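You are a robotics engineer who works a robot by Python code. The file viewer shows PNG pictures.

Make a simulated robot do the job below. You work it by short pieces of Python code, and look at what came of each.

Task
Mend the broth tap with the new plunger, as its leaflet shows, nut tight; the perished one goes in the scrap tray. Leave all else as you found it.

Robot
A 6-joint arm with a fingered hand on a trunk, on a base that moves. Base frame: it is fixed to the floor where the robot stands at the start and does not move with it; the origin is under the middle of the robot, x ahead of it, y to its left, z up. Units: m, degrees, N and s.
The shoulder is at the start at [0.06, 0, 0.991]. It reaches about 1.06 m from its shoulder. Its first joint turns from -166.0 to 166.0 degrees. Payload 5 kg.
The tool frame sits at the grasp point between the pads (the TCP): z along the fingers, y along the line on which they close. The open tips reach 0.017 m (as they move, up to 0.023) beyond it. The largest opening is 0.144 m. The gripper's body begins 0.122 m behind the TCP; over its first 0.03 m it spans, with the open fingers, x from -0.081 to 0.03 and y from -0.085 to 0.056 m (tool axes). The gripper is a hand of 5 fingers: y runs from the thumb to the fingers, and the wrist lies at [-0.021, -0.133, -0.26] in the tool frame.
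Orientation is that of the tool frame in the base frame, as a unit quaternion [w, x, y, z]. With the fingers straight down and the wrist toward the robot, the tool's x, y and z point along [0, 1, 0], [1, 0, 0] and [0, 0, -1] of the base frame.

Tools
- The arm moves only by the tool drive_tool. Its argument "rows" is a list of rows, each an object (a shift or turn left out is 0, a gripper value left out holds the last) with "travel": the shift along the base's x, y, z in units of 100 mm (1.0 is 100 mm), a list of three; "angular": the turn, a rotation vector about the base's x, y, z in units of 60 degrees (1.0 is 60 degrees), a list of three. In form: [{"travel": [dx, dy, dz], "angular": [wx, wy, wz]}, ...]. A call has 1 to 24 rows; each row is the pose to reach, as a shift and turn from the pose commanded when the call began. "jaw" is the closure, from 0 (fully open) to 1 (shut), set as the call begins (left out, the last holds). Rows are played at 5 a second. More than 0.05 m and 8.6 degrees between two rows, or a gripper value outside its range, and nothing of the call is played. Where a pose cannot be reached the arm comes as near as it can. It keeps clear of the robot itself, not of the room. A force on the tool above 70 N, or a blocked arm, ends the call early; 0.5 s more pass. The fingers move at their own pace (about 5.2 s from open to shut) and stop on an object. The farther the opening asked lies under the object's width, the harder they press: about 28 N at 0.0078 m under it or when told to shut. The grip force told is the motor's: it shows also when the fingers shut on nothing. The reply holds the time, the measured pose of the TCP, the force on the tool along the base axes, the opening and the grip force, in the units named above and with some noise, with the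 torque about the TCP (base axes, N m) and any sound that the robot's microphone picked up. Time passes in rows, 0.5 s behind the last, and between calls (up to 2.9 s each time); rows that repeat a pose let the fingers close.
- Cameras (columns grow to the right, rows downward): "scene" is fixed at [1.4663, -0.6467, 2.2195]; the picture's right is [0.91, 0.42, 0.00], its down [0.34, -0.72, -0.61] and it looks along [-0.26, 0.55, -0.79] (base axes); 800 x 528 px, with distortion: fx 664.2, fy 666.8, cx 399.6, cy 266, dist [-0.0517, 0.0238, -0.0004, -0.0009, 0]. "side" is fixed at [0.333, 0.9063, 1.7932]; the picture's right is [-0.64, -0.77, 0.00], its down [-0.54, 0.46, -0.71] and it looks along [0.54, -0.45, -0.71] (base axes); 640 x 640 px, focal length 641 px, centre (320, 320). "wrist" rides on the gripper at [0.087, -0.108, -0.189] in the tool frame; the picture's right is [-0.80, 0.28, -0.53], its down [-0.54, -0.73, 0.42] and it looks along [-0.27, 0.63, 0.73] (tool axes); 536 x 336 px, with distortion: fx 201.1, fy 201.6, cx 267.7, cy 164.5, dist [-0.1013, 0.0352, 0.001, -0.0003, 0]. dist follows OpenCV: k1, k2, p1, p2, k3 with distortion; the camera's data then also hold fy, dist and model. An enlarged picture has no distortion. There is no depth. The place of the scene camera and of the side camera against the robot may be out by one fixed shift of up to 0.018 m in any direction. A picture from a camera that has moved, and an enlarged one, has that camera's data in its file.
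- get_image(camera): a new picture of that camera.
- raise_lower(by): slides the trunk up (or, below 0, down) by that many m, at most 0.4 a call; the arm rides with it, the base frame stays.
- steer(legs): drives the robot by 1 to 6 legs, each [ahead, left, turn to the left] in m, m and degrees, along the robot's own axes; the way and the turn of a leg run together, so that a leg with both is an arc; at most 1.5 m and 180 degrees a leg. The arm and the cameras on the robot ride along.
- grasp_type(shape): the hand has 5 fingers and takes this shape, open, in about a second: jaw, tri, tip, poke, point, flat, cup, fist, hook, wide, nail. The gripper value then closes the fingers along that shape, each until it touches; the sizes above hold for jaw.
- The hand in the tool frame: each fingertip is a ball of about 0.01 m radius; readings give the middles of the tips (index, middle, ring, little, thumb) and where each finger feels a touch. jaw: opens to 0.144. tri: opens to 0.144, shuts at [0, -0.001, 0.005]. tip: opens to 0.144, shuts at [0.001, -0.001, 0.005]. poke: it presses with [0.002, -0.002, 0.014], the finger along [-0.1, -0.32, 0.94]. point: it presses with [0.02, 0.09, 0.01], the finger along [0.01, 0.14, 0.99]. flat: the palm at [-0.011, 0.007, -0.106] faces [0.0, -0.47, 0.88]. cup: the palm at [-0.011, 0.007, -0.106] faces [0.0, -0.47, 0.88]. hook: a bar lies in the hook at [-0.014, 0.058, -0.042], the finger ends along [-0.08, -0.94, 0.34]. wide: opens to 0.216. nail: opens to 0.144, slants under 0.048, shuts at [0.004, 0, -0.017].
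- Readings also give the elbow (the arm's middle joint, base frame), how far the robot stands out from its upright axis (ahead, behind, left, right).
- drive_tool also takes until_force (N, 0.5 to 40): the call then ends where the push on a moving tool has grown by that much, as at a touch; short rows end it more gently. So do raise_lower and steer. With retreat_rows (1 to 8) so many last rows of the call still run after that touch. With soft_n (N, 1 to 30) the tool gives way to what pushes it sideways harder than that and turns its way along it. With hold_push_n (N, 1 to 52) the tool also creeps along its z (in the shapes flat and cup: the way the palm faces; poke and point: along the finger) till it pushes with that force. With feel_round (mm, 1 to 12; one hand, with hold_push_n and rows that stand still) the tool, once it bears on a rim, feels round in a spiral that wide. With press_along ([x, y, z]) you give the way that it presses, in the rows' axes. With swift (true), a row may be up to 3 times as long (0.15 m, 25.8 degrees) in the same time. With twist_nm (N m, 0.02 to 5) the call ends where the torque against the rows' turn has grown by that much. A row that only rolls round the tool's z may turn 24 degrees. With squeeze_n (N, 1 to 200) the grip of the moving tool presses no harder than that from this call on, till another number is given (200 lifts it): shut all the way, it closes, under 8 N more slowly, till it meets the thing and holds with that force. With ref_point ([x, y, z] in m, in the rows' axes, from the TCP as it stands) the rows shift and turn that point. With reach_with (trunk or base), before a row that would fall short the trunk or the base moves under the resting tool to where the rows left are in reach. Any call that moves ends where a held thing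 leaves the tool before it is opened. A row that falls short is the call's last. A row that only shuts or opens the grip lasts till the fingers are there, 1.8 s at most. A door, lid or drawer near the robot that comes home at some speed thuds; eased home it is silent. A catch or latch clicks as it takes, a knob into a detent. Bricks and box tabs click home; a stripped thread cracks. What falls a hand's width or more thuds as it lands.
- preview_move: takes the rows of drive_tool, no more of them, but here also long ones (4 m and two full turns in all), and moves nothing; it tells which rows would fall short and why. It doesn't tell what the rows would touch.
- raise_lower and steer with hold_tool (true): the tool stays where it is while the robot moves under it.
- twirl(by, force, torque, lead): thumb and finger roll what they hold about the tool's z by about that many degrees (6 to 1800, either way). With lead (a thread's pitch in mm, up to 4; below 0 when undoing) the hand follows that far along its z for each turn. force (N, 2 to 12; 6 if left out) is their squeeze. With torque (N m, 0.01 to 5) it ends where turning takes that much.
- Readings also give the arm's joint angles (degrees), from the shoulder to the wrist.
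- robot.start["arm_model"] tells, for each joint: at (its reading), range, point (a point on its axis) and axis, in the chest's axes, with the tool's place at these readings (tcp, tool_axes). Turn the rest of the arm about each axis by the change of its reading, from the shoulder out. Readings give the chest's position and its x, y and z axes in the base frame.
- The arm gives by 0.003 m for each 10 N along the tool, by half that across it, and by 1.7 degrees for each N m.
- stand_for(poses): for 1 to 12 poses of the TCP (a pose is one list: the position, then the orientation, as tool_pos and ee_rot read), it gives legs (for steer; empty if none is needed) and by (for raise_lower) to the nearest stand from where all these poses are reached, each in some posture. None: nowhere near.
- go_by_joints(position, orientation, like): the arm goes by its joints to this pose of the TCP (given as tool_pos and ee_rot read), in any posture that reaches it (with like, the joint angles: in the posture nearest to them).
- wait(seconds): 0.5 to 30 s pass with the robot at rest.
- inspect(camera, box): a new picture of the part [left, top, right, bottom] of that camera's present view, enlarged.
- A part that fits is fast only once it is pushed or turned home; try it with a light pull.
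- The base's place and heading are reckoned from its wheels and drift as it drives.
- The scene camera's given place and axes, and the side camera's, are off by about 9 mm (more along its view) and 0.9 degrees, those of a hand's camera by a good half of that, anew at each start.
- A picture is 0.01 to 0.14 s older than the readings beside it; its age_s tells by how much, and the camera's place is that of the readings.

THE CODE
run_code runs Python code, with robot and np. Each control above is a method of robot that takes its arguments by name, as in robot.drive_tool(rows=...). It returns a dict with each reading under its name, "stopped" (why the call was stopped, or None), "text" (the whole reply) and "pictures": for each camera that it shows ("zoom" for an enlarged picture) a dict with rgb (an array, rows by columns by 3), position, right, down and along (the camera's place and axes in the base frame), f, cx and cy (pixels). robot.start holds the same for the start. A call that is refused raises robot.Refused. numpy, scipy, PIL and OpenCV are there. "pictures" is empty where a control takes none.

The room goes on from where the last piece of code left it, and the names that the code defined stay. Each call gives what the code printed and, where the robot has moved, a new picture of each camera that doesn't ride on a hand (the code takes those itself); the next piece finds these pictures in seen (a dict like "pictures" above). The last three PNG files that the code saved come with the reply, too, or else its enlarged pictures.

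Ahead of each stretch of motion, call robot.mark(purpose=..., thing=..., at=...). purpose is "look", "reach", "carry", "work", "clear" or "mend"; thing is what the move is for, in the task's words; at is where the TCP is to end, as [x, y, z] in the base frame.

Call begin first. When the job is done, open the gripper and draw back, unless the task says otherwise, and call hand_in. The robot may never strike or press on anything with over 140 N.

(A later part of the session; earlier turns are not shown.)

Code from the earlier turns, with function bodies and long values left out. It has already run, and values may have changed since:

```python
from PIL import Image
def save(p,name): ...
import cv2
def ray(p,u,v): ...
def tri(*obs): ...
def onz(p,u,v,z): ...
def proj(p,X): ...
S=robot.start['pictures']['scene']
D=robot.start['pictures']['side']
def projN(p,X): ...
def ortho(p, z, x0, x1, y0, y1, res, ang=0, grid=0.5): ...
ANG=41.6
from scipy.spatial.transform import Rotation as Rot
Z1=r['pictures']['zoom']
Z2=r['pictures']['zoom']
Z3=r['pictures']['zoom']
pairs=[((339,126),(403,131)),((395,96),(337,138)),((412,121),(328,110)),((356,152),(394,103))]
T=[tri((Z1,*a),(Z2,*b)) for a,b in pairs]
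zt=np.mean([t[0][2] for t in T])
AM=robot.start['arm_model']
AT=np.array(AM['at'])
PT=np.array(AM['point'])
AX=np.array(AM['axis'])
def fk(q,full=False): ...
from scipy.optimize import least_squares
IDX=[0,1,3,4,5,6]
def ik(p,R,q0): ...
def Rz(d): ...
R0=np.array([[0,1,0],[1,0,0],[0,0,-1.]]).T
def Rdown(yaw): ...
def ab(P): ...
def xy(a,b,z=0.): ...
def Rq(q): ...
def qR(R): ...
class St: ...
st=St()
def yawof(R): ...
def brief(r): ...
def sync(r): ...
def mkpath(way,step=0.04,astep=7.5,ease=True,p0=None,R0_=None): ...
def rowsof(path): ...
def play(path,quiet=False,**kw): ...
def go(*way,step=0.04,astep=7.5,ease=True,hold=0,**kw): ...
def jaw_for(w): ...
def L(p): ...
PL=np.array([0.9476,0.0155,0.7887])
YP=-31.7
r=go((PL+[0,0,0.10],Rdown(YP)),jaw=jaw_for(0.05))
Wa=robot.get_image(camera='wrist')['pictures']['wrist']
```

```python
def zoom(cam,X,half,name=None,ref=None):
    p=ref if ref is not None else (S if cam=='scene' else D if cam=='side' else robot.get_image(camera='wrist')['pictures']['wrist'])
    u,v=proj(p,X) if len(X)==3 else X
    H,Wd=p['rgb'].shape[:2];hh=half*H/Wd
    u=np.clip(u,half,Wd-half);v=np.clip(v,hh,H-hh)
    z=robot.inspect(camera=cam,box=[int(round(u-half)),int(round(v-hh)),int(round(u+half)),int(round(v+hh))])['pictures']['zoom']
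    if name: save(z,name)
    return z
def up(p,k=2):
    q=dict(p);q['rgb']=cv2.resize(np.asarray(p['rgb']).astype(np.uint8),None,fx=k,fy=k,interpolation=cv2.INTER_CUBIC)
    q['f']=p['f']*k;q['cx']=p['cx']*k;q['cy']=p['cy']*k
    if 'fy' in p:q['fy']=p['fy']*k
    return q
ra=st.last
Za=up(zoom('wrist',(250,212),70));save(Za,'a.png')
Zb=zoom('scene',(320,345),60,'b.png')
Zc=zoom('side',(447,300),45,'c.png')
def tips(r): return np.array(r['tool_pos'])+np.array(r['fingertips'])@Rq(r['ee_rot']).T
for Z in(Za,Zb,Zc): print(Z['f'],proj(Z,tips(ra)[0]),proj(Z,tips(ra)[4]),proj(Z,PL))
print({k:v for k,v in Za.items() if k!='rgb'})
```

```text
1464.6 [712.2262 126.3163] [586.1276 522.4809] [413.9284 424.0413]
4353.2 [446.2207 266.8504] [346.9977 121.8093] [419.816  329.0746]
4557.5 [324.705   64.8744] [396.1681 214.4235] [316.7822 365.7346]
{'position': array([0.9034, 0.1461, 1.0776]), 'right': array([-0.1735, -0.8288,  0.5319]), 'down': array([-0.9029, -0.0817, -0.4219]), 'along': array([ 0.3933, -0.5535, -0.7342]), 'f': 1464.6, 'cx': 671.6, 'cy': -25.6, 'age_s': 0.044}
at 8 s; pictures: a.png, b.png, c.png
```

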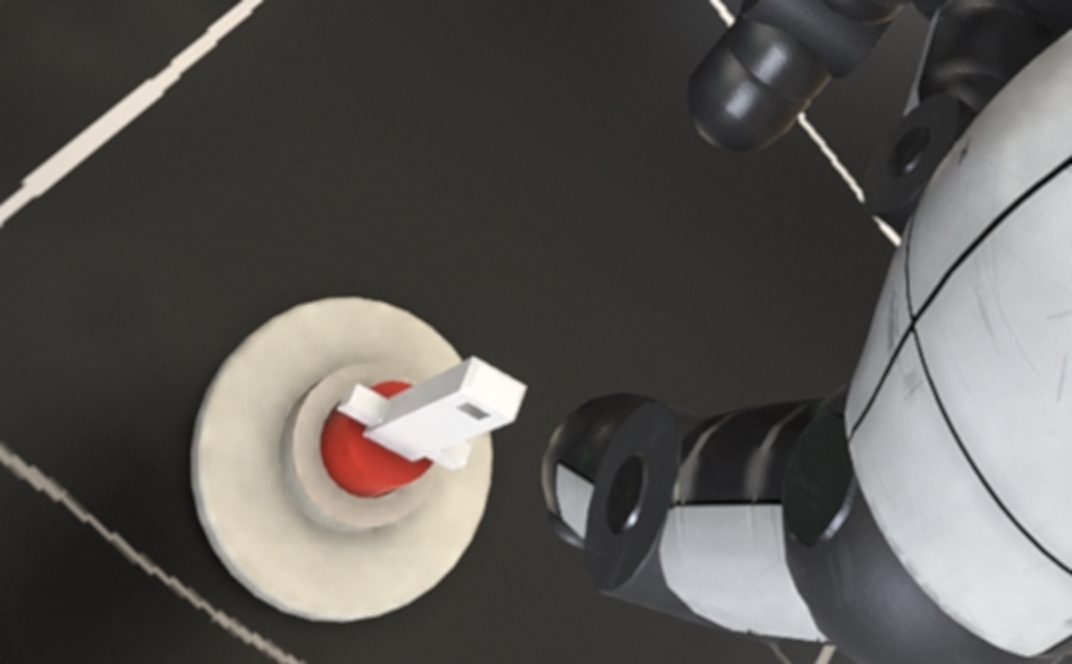

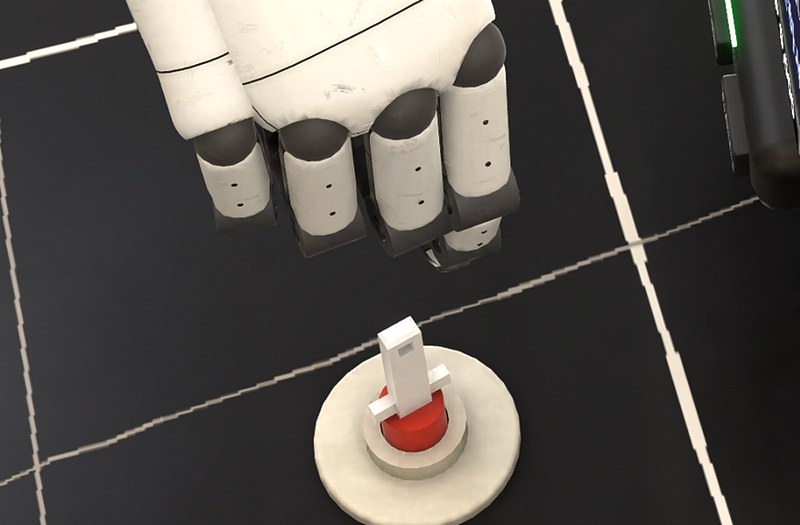

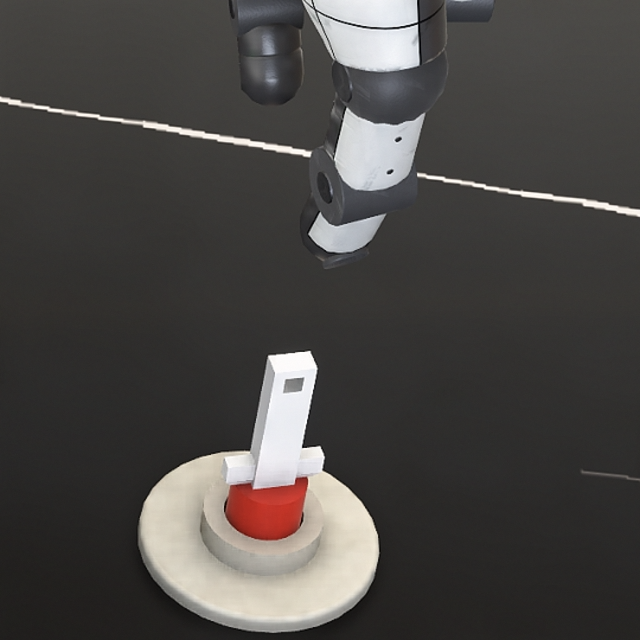

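```python
print(tri((Za,474,414),(Zc,348,349),(Zb,398,357)))
print(tri((Za,474,414),(Zc,348,349)),tri((Zc,348,349),(Zb,398,357)),tri((Za,474,414),(Zb,398,357)))
for z in(0.78,0.79,0.80):
    P=np.array([onz(Za,*c,z) for c in[(475,356),(527,386),(516,421),(465,392)]]);e=(P[0]-P[1]+P[3]-P[2])/2
    print(P.mean(0),np.linalg.norm(e),np.degrees(np.arctan2(e[1],e[0])),np.linalg.norm(P[0]-P[3]))
```

```text
(array([0.947 , 0.0017, 0.7888]), [0.0015, 0.0006, 0.001])
(array([ 0.9488, -0.0005,  0.7852]), [0.0005, 0.0005]) (array([0.9462, 0.0018, 0.7886]), [0.0003, 0.0003]) (array([0.9474, 0.0016, 0.7898]), [0.0012, 0.0012])
[ 0.9549 -0.0087  0.78  ] 0.013803663143267732 58.040651735980866 0.008354580797926949
[ 0.9532 -0.0035  0.79  ] 0.013339830376356849 58.040651735980866 0.008073848916276315
[0.9514 0.0017 0.8   ] 0.012875997609445947 58.04065173598111 0.007793117034625477
at 8 s; pictures: none, as the robot has not moved
```

```python
PL=np.array([0.9472,0.0012,0.788])
robot.mark(purpose='reach',thing='new plunger',at=L(PL+[0,0,-0.013]))
r=go((PL+[0,0,0.04],None),(PL+[0,0,-0.013],None),step=0.025,jaw=jaw_for(0.03))
rb=r
Za2=up(zoom('wrist',(262,208),50));save(Za2,'a.png')
Zb2=zoom('scene',(320,355),60,'b.png')
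Zc2=zoom('side',(443,310),45,'c.png')
print(r['fingertips'])
for Z in(Za2,Zb2,Zc2): print(Z['f'],proj(Z,tips(r)[0]),proj(Z,tips(r)[4]),proj(Z,PL))
```

```text
t 9.4 stop None pos [0.9476, 0.0022, 0.7768] yaw -31.4 z [-0.004  0.003 -1.   ] F [-0.2, 0.0, 0.1] T [0.04, -0.01, 0.01] w 0.0267 g 0.1 q [-21.6, 44.0, 0.0, 77.4, -57.5, 50.9, 68.7]
    {"joints allow a turn about the tool's z of": [50.0, -30.0]}
[[0.0014, 0.0252, 0.0055], [-0.0136, -0.0059, -0.0671], [-0.0341, -0.0095, -0.0782], [-0.0513, -0.0124, -0.0884], [-0.0008, -0.0265, 0.0049]]
2108.2 [625.474  161.2324] [506.9012 584.1068] [665.7494 317.4889]
4344.2 [443.102  362.3645] [370.5551 263.3781] [400.3695 294.3806]
4557.5 [338.8187 262.592 ] [392.5985 370.779 ] [376.0717 276.8814]
at 9 s; pictures: scene, side, a.png, b.png, c.png
```

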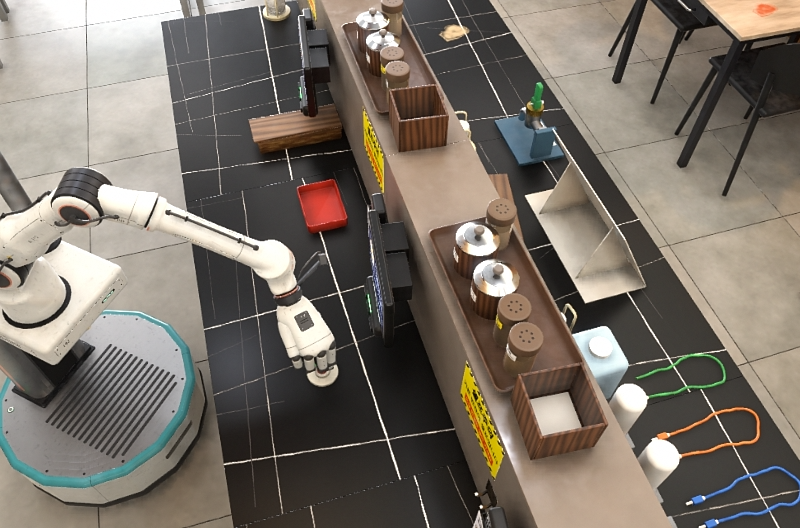

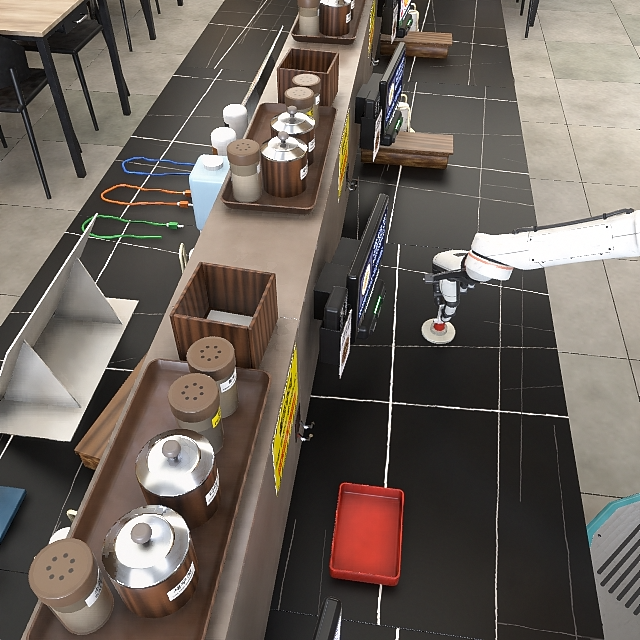

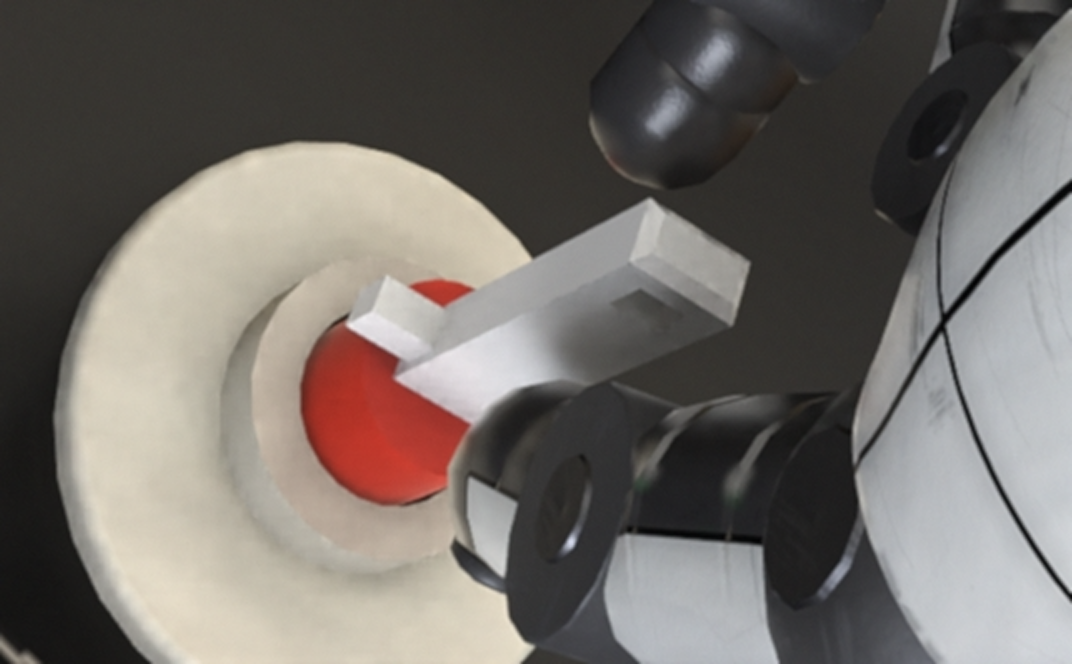

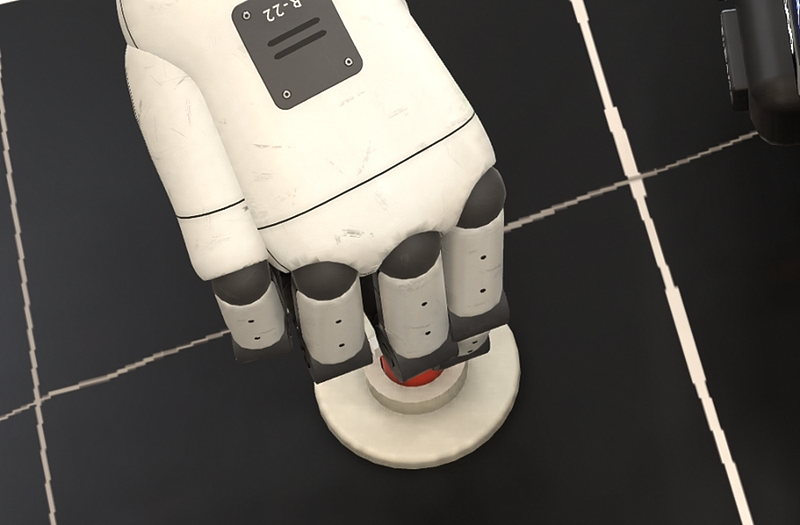

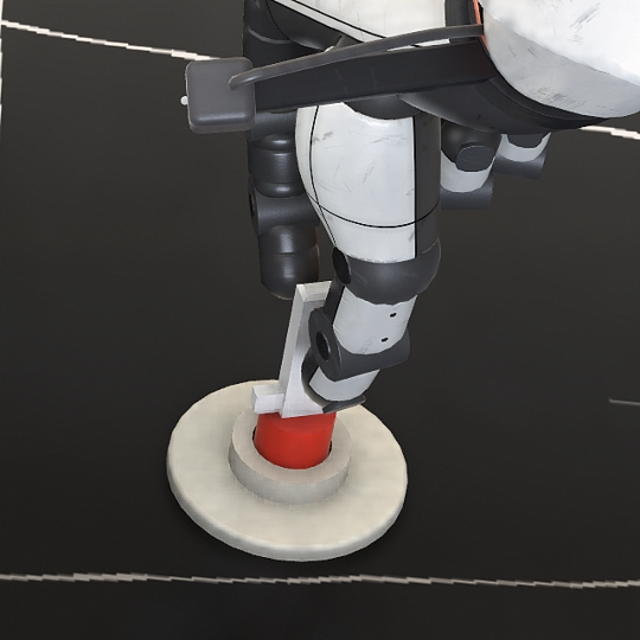

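```python
r=go((st.p,None),hold=4,jaw=1.0,squeeze_n=15);print(r['text'])
Za3=up(zoom('wrist',(262,208),50));save(Za3,'a.png');rc=r
```

```text
t 11.9 stop None pos [0.9476, 0.0023, 0.7768] yaw -31.4 z [-0.003  0.001 -1.   ] F [-0.5, 0.1, 0.5] T [0.03, 0.01, 0.02] w 0.0027 g 14.9 q [-21.6, 44.0, 0.0, 77.4, -57.5, 50.9, 68.7]
    {'mean force': [-0.05, 0.22, 0.02], 'touch': [[0.0028, 0.0036, 0.0051], None, None, None, [-0.0005, -0.0029, 0.0036]], "joints allow a turn about the tool's z of": [50.0, -30.0]}
t: 11.9
tool_pos: [0.9476, 0.0023, 0.7768]
ee_rot: [-0.001, 0.872, 0.489, -0.001]
contact_force: [-0.5, 0.1, 0.5]
mean force: [-0.05, 0.22, 0.02]
torque: [0.03, 0.01, 0.02]
width: 0.0027
grip_force: 14.9
shape: tip
fingertips: [[0.0034, 0.0102, 0.0055], [-0.0123, -0.003, -0.0826], [-0.0357, -0.0069, -0.0913], [-0.0537, -0.0072, -0.0997], [-0.0013, -0.0131, 0.0038]]
touch: [[0.0028, 0.0036, 0.0051], -, -, -, [-0.0005, -0.0029, 0.0036]]
joint angles: [-21.6, 44.0, 0.0, 77.4, -57.5, 50.9, 68.7]
elbow: [0.478, -0.0865, 1.2198]
joints allow a turn about the tool's z of: [50.0, -30.0]
trunk travel left (down, up): [-0.4, 0.19]
robot x, y, heading: [0.163, -0.1844, 0.0]
stands out: [0.847, 0.319, 0.345, 0.319]
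chest position: [0.1645, -0.1853, 0.9914]
chest axes: [[1.0, 0.0027, -0.0016], [-0.0027, 1.0, -0.0011], [0.0016, 0.0011, 1.0]]
at 12 s; pictures: scene, side, a.png
```

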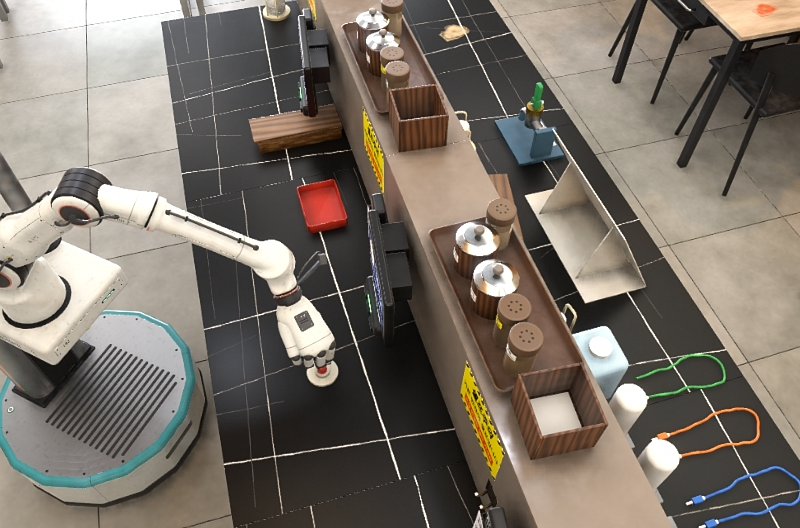

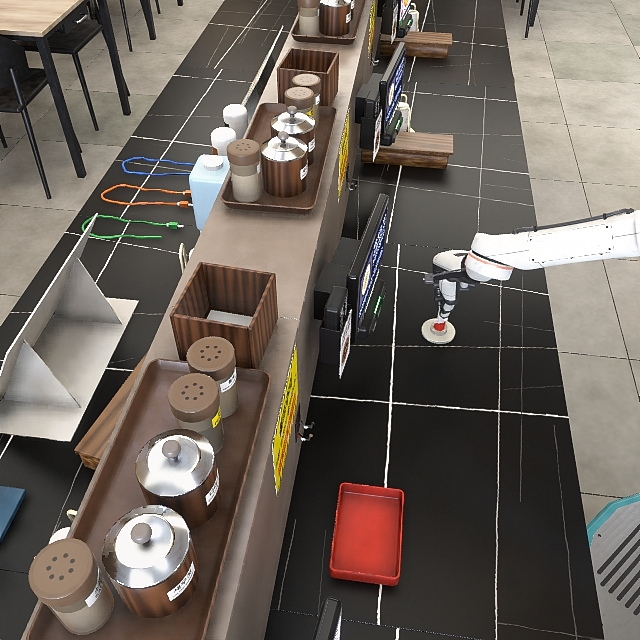

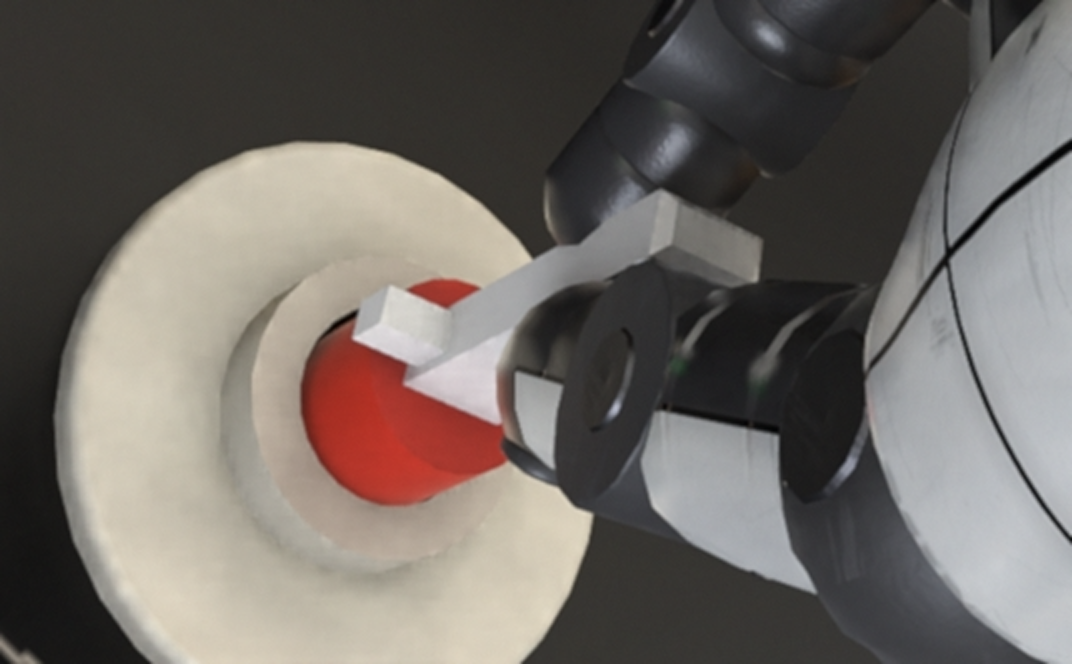

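```python
robot.mark(purpose='carry',thing='new plunger',at=L(xy(1.62,0.35,0.775)))
r=go((st.p+[0,0,0.03],None),(st.p+[0,0,0.08],None),step=0.015);print(r['fingertips']);rd=r
Za4=up(zoom('wrist',(262,208),50));save(Za4,'a.png')
Zb4=zoom('scene',(320,350),60,'b.png')
Zc4=zoom('side',(443,310),45,'c.png')
```

```text
t 13.7 stop None pos [0.9473, 0.0024, 0.8552] yaw -31.4 z [-0.003  0.001 -1.   ] F [0.2, -0.5, -0.3] T [0.04, 0.0, 0.0] w 0.0027 g 15.2 q [-21.6, 38.6, 0.0, 74.4, -54.5, 58.3, 59.0]
    {'touch': [[0.0022, 0.0039, 0.005], None, None, None, [0.0001, -0.0038, 0.0024]], "joints allow a turn about the tool's z of": [50.0, -40.0]}
[[0.0034, 0.0102, 0.0055], [-0.0123, -0.003, -0.0826], [-0.0361, -0.0058, -0.0925], [-0.0535, -0.0082, -0.1007], [-0.0013, -0.0131, 0.0038]]
at 14 s; pictures: scene, side, a.png, b.png, c.png
```

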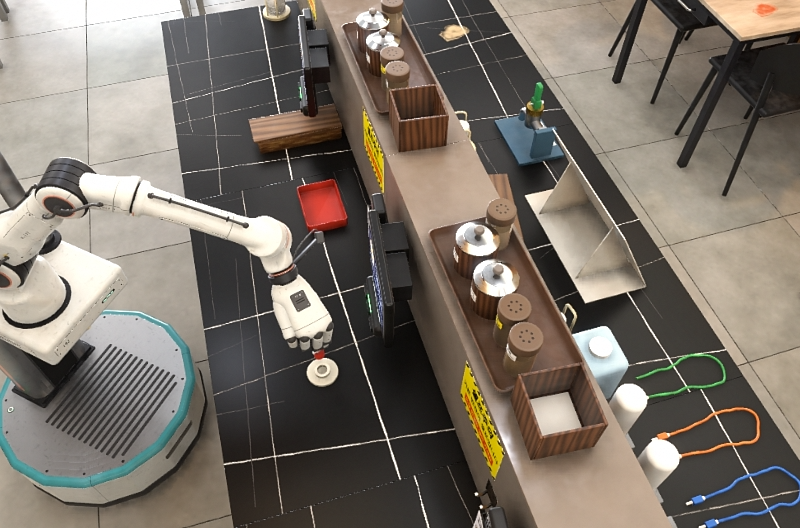

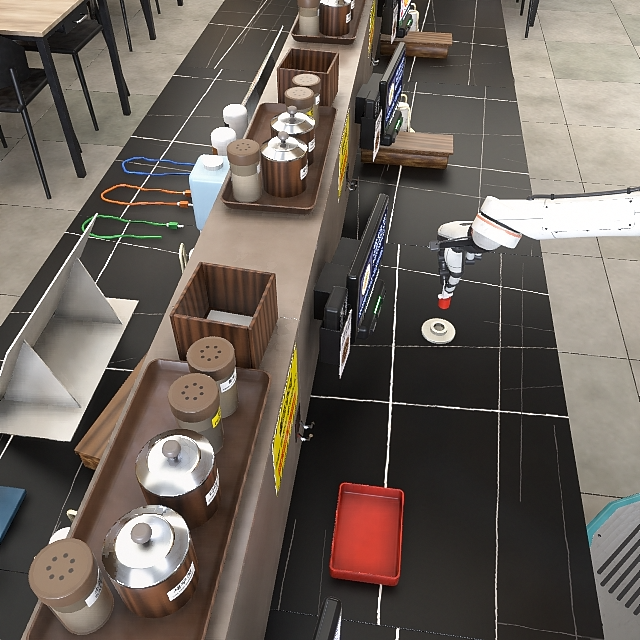

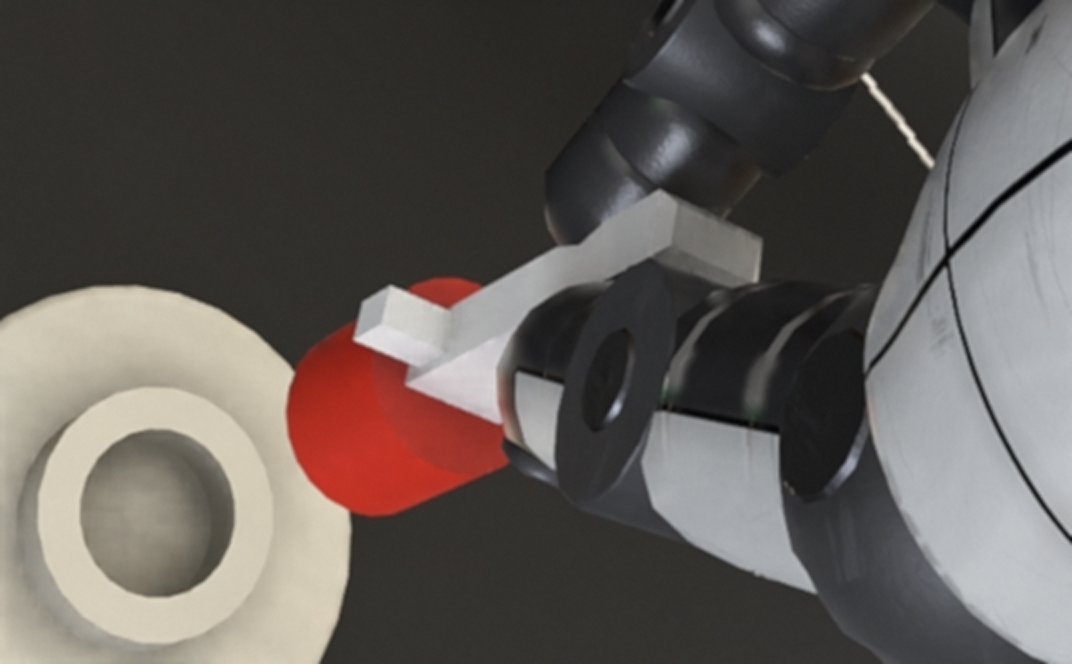

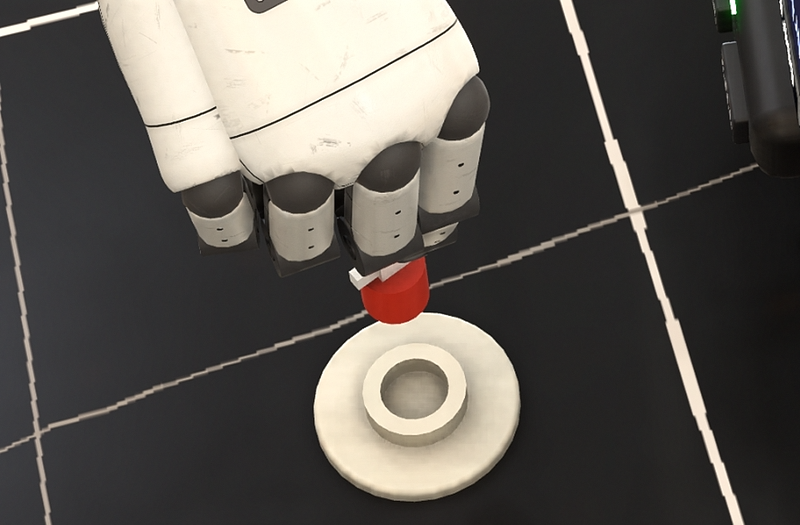

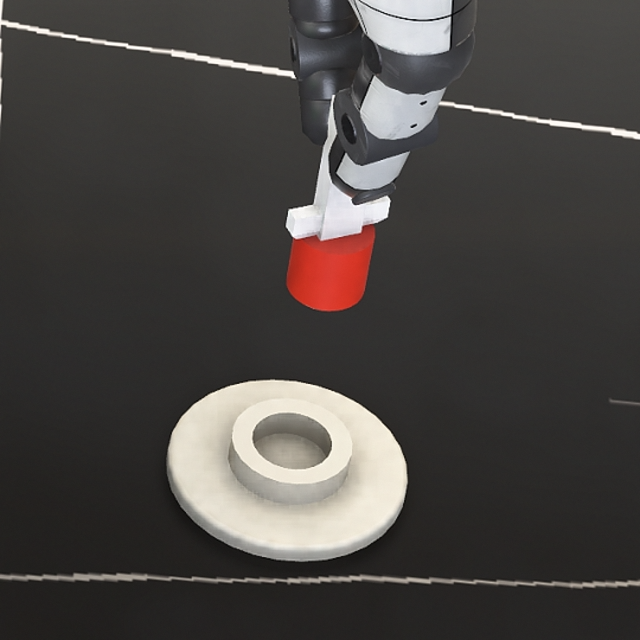

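```python
def base(r=None):
    r=r or st.last; return np.array(r['robot x, y, heading'],float)
def leg_to(b0,b1):
    th=np.radians((b1[2]-b0[2]+180)%360-180);d=(Rz(-b0[2])@np.r_[np.array(b1[:2])-b0[:2],0])[:2]
    if abs(th)>1e-6:
        V=np.array([[np.sin(th),-(1-np.cos(th))],[1-np.cos(th),np.sin(th)]])/th;d=np.linalg.solve(V,d)
    return [float(d[0]),float(d[1]),float(np.degrees(th))]
def B(a,b,h): 
    p=xy(a,b);return np.array([p[0],p[1],h+ANG])
def drive(*tg,**kw):
    b=base();legs=[]
    for t in tg: legs.append(leg_to(b,t));b=t
    print('legs',np.round(legs,3).tolist())
    r=robot.steer(legs=legs,**kw);sync(r);brief(r);b=base();print('base ab',ab([b[0],b[1],0])[:2],b[2]-ANG,r['stands out']);return r
def chest(r=None):
    r=r or st.last;return np.array(r['chest position']),np.array(r['chest axes']).T
def simq(path,q=None,ch=None,show=True):
    c,Rc=ch or chest();q=np.array(st.last['joint angles']) if q is None else q;Q=[]
    for p,R in path:
        q,e=ik(Rc.T@(p-c),Rc.T@R,q);Q.append(np.r_[q,e*1000])
    Q=np.array(Q)
    if show: print(Q[np.unique(np.linspace(0,len(Q)-1,min(len(Q),9)).astype(int))].round(0))
    return Q
tuck=(np.array([0.163+0.42,-0.184+0.05,0.99]),Rdown(25))
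way=[(st.p+[-0.05,-0.03,0.06],None),tuck]
Q=simq(mkpath(way))
print(robot.preview_move(rows=rowsof(mkpath(way)))['text'])
```

```text
[[-21.  36.   0.  78. -55.  58.  59.   0.]
 [-21.  30.   0.  83. -54.  58.  58.   0.]
 [-20.  23.   0.  89. -53.  56.  56.   0.]
 [-18.   9.   0. 107. -45.  44.  45.   0.]
 [-16.   1.   0. 114. -38.  39.  35.   0.]
 [-13.  -5.   0. 120. -29.  36.  22.   0.]
 [ -7. -19.   0. 130.  -7.  37. -13.   0.]
 [ -2. -25.   0. 133.   2.  42. -32.   0.]
 [  6. -33.   0. 137.  11.  54. -58.   0.]]
would fall short: row 12 (row 12: the arm would meet the robot's body; short by 0.015 m and 2.0 degrees; the last pose is in reach with the trunk moved by 0.05 m; with reach_with the robot looks for a place from which the rows are in reach)
fingertips at the last pose, as now bent (base frame): [[0.591, -0.127, 0.985], [0.586, -0.146, 1.074], [0.593, -0.169, 1.084], [0.598, -0.185, 1.092], [0.572, -0.14, 0.987]]
at 14 s; pictures: scene, side
```

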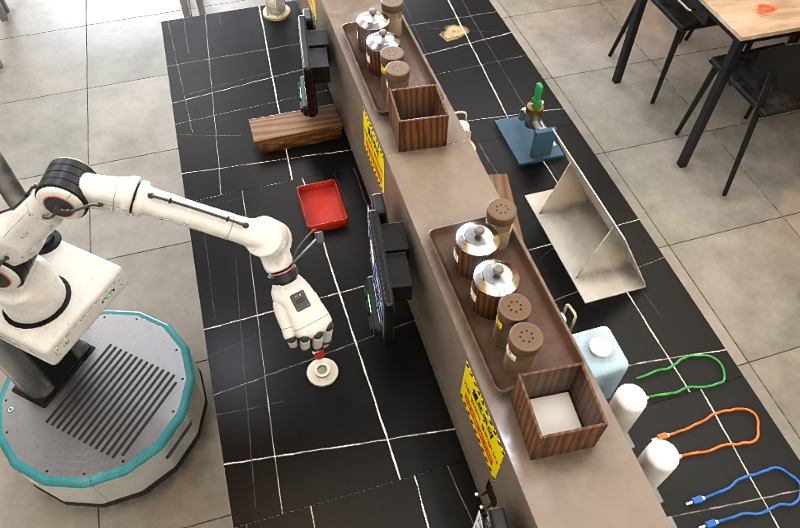

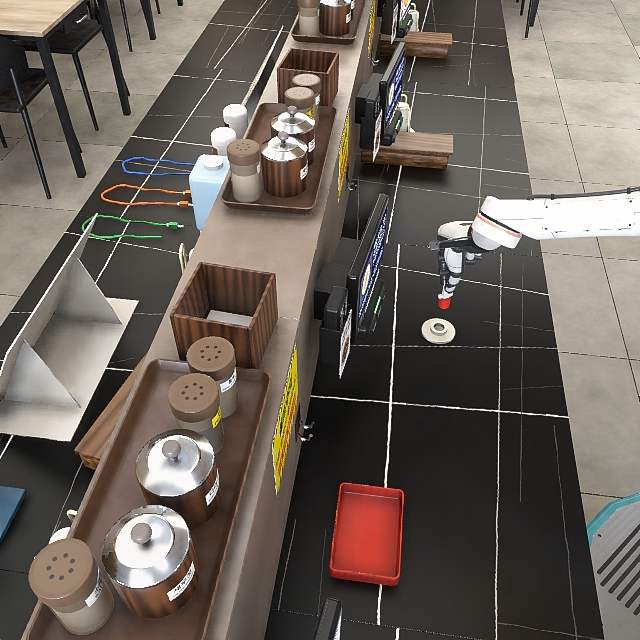

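```python
tuck=(np.array([0.163+0.46,-0.184+0.05,0.98]),Rdown(25))
way=[(st.p+[-0.05,-0.03,0.06],None),tuck]
pv=robot.preview_move(rows=rowsof(mkpath(way)));print(pv['text'])
if 'would meet' not in pv['text']:
    r=go(*way)
    r=drive(B(-0.04,0.15,15),B(-0.06,0.75,62))
    Wb=robot.get_image(camera='wrist')['pictures']['wrist'];save(up(Wb),'a.png')
    Image.fromarray(ortho(Wb,0.0,-1.5,3.5,0,4.5,0.005,ANG)).save('b.png')
```

```text
every row is in reach
fingertips at the last pose, as now bent (base frame): [[0.631, -0.127, 0.975], [0.626, -0.146, 1.064], [0.633, -0.169, 1.074], [0.638, -0.185, 1.082], [0.612, -0.14, 0.977]]
t 16.5 stop None pos [0.6226, -0.1323, 0.9809] yaw 24.9 z [ 0.002 -0.004 -1.   ] F [-0.9, 0.3, -0.8] T [-0.03, -0.01, 0.02] w 0.0032 g 14.5 q [4.4, -25.4, 0.0, 132.9, 12.9, 48.9, -56.7]
    {'touch': [[0.0015, 0.0047, 0.0046], None, None, None, [0.0005, -0.0047, 0.0045]], "joints allow a turn about the tool's z of": [10.0, -90.0]}
legs [[-0.135, 0.392, 56.6], [0.368, 0.496, 47.0]]
t 22.5 stop None pos [-0.6969, 0.9499, 0.9817] yaw 128.3 z [ 0.002  0.005 -1.   ] F [0.7, -0.4, -0.5] T [0.0, 0.01, 0.0] w 0.0041 g 15.0 q [4.6, -25.4, 0.0, 132.8, 13.2, 48.9, -57.0]
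    {'touch': [[0.0017, 0.0044, 0.0055], None, None, None, [-0.0003, -0.0033, 0.0039]]}
base ab [-0.0596  0.7416] 61.699999999999996 [0.53, 0.319, 0.319, 0.319]
at 23 s; pictures: scene, side, a.png, b.png
```

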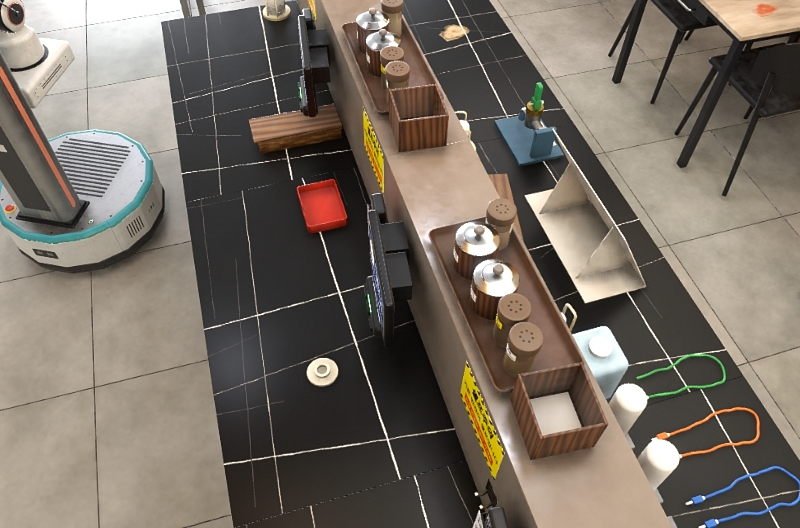

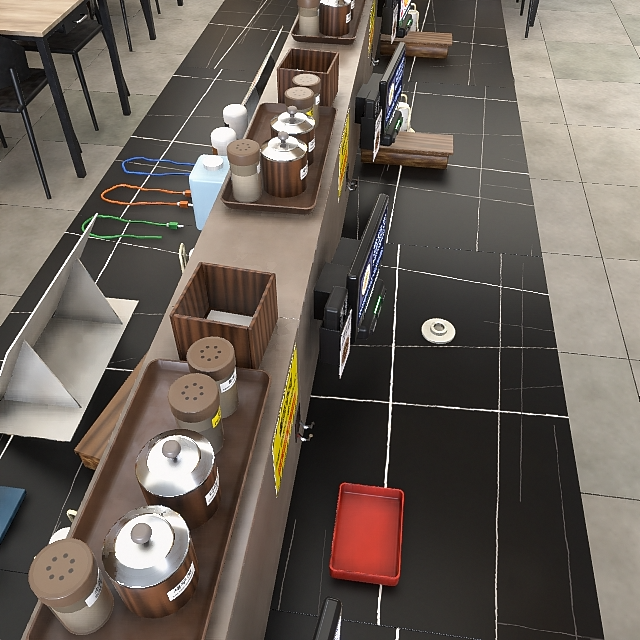

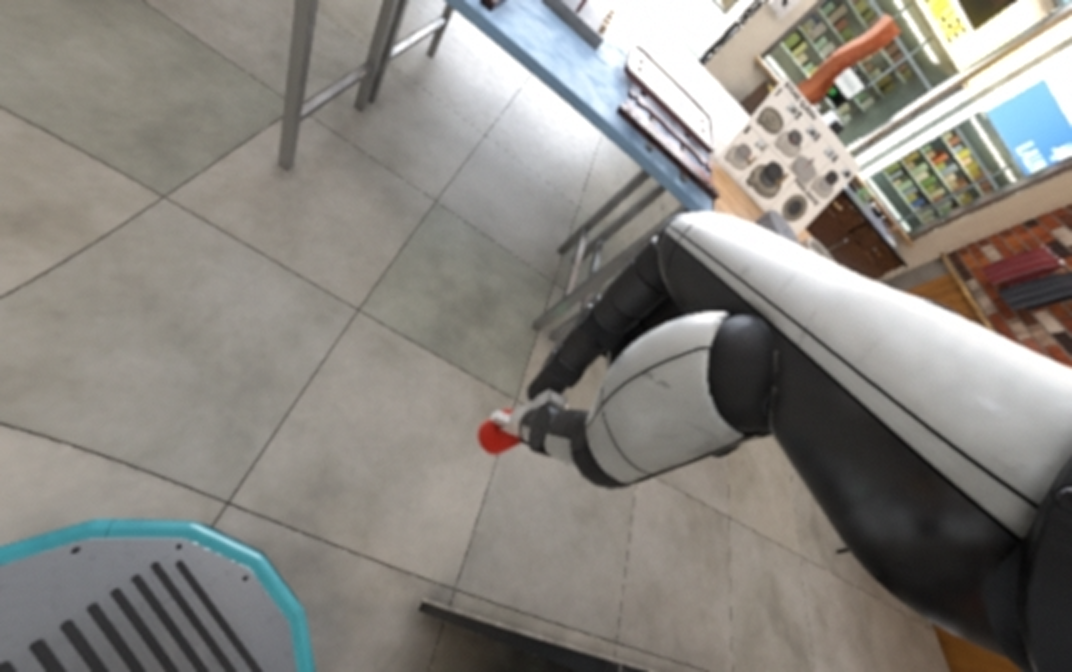

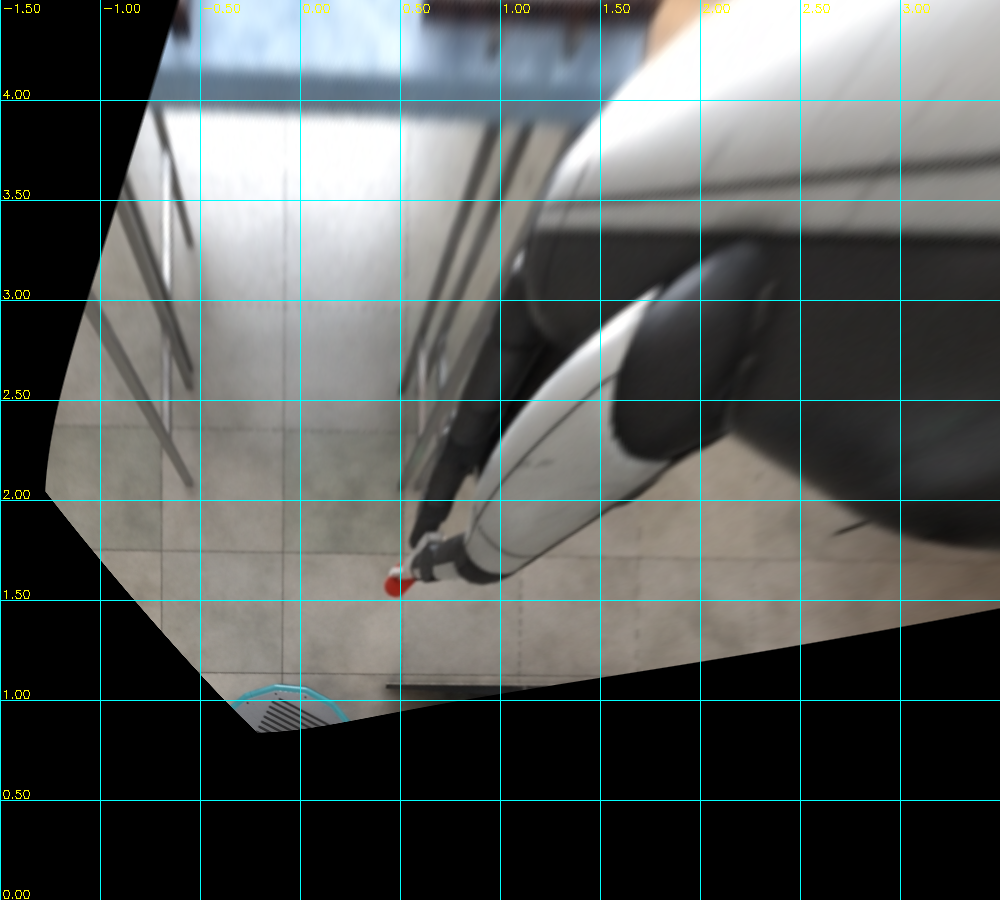

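```python
r=drive(B(0.08,1.54,0))
Wb=robot.get_image(camera='wrist')['pictures']['wrist'];save(up(Wb),'a.png')
Image.fromarray(ortho(Wb,0.0,-0.5,4.5,-1,3.5,0.005,ANG)).save('b.png')
```

```text
legs [[0.556, 0.645, -61.7]]
t 27.1 stop None pos [-0.6606, 1.548, 0.9807] yaw 67.0 z [ 0.002  0.002 -1.   ] F [-0.4, 0.6, -0.7] T [-0.02, 0.03, -0.01] w 0.0031 g 14.8 q [4.6, -25.4, 0.0, 132.8, 13.3, 48.9, -57.1]
    {'touch': [[0.0006, 0.0025, 0.0047], None, None, None, [-0.0003, -0.0053, 0.0034]], 'cut short': 'leg 1'}
base ab [0.0732 1.5403] 0.7999999999999972 [0.53, 0.319, 0.319, 0.319]
at 27 s; pictures: scene, side, a.png, b.png
```

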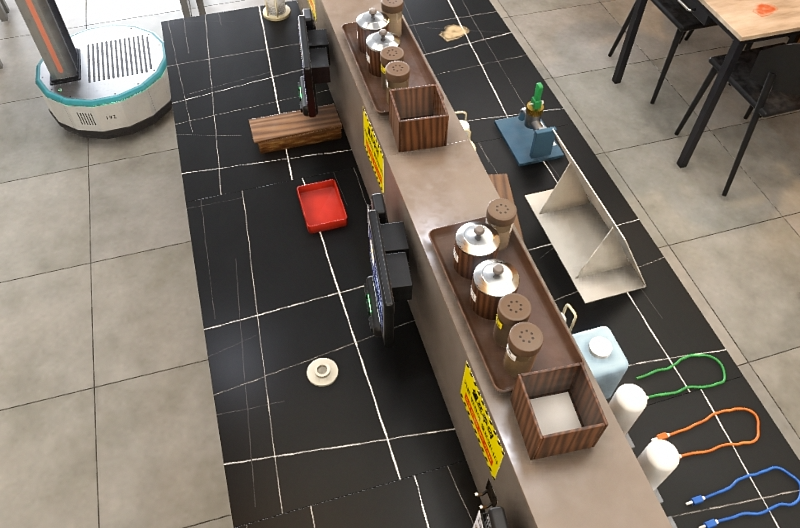

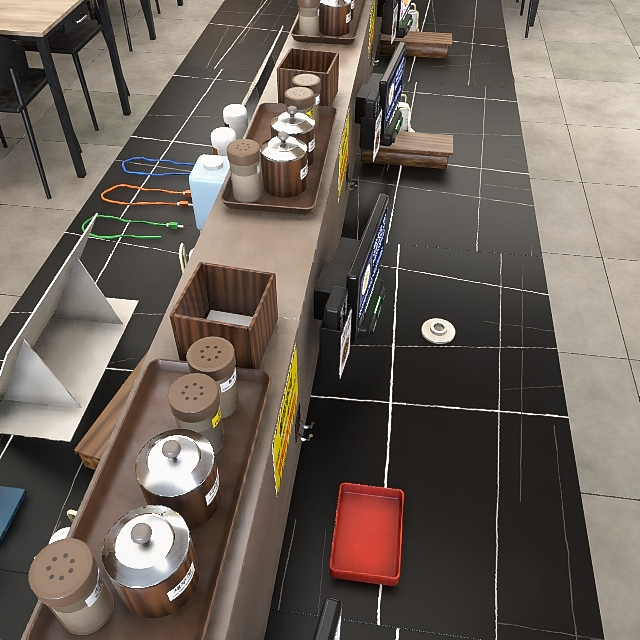

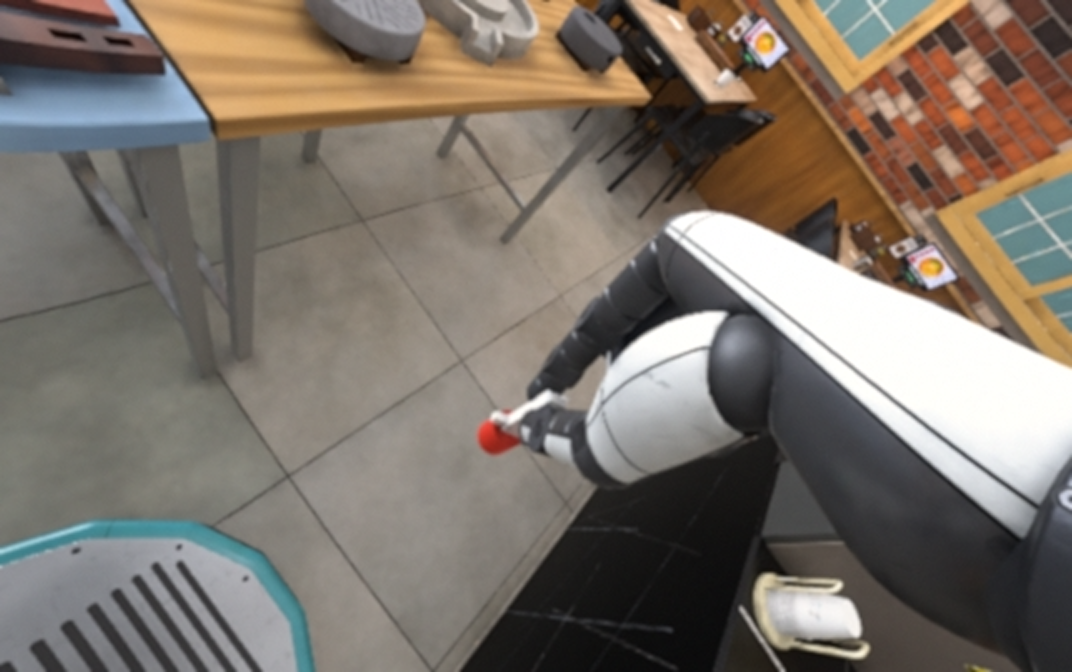

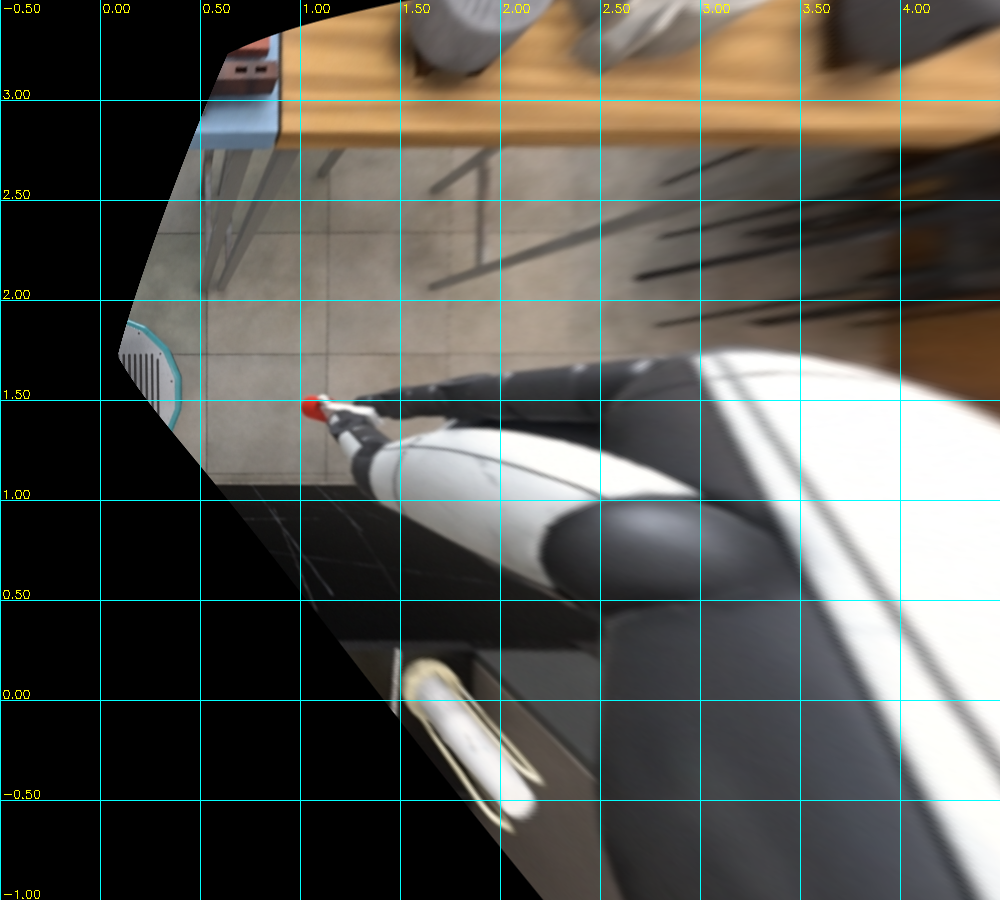

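```python
print(st.last['text'])
r=drive(B(1.0,1.56,0),B(1.85,1.57,0),B(2.16,1.38,-80))
Wb=robot.get_image(camera='wrist')['pictures']['wrist'];save(up(Wb),'a.png')
Image.fromarray(ortho(Wb,0.0,0.5,4,-1.5,2.5,0.005,ANG)).save('b.png')
Image.fromarray(ortho(Wb,0.703,1,3,-1,1.5,0.003,ANG,0.25)).save('c.png')
```

```text
t: 27.1
tool_pos: [-0.6606, 1.548, 0.9807]
ee_rot: [0.001, 0.199, 0.98, 0.001]
contact_force: [-0.4, 0.6, -0.7]
torque: [-0.02, 0.03, -0.01]
width: 0.0031
grip_force: 14.8
shape: tip
fingertips: [[0.0021, 0.0096, 0.0055], [-0.012, -0.0042, -0.0836], [-0.0361, -0.0058, -0.0925], [-0.0535, -0.0082, -0.1007], [-0.0021, -0.0139, 0.0044]]
touch: [[0.0006, 0.0025, 0.0047], -, -, -, [-0.0003, -0.0053, 0.0034]]
joint angles: [4.6, -25.4, 0.0, 132.8, 13.3, 48.9, -57.1]
elbow: [-1.0118, 1.1691, 1.3275]
trunk travel left (down, up): [-0.4, 0.19]
robot x, y, heading: [-0.9679, 1.2005, 42.4]
stands out: [0.53, 0.319, 0.319, 0.319]
chest position: [-0.9675, 1.2009, 0.9906]
chest axes: [[0.7411, 0.6714, 0.0], [-0.6714, 0.7411, -0.0003], [-0.0002, 0.0003, 1.0]]
cut short: leg 1
legs [[0.927, 0.013, -0.8], [0.85, 0.01, 0.0], [0.391, 0.058, -80.0]]
t 39.4 stop None pos [1.0912, 2.2279, 0.9818] yaw -11.9 z [ 0.003 -0.003 -1.   ] F [-1.1, 1.7, 0.4] T [0.0, -0.05, -0.06] w 0.0031 g 15.1 q [4.6, -25.4, 0.0, 132.8, 13.4, 49.0, -57.2]
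    {'touch': [[0.0018, 0.0025, 0.0053], None, None, None, [-0.0001, -0.005, 0.0048]], 'cut short': 'leg 3'}
base ab [2.15   1.3814] -78.30000000000001 [0.53, 0.319, 0.319, 0.319]
at 39 s; pictures: scene, side, a.png, b.png, c.png
```

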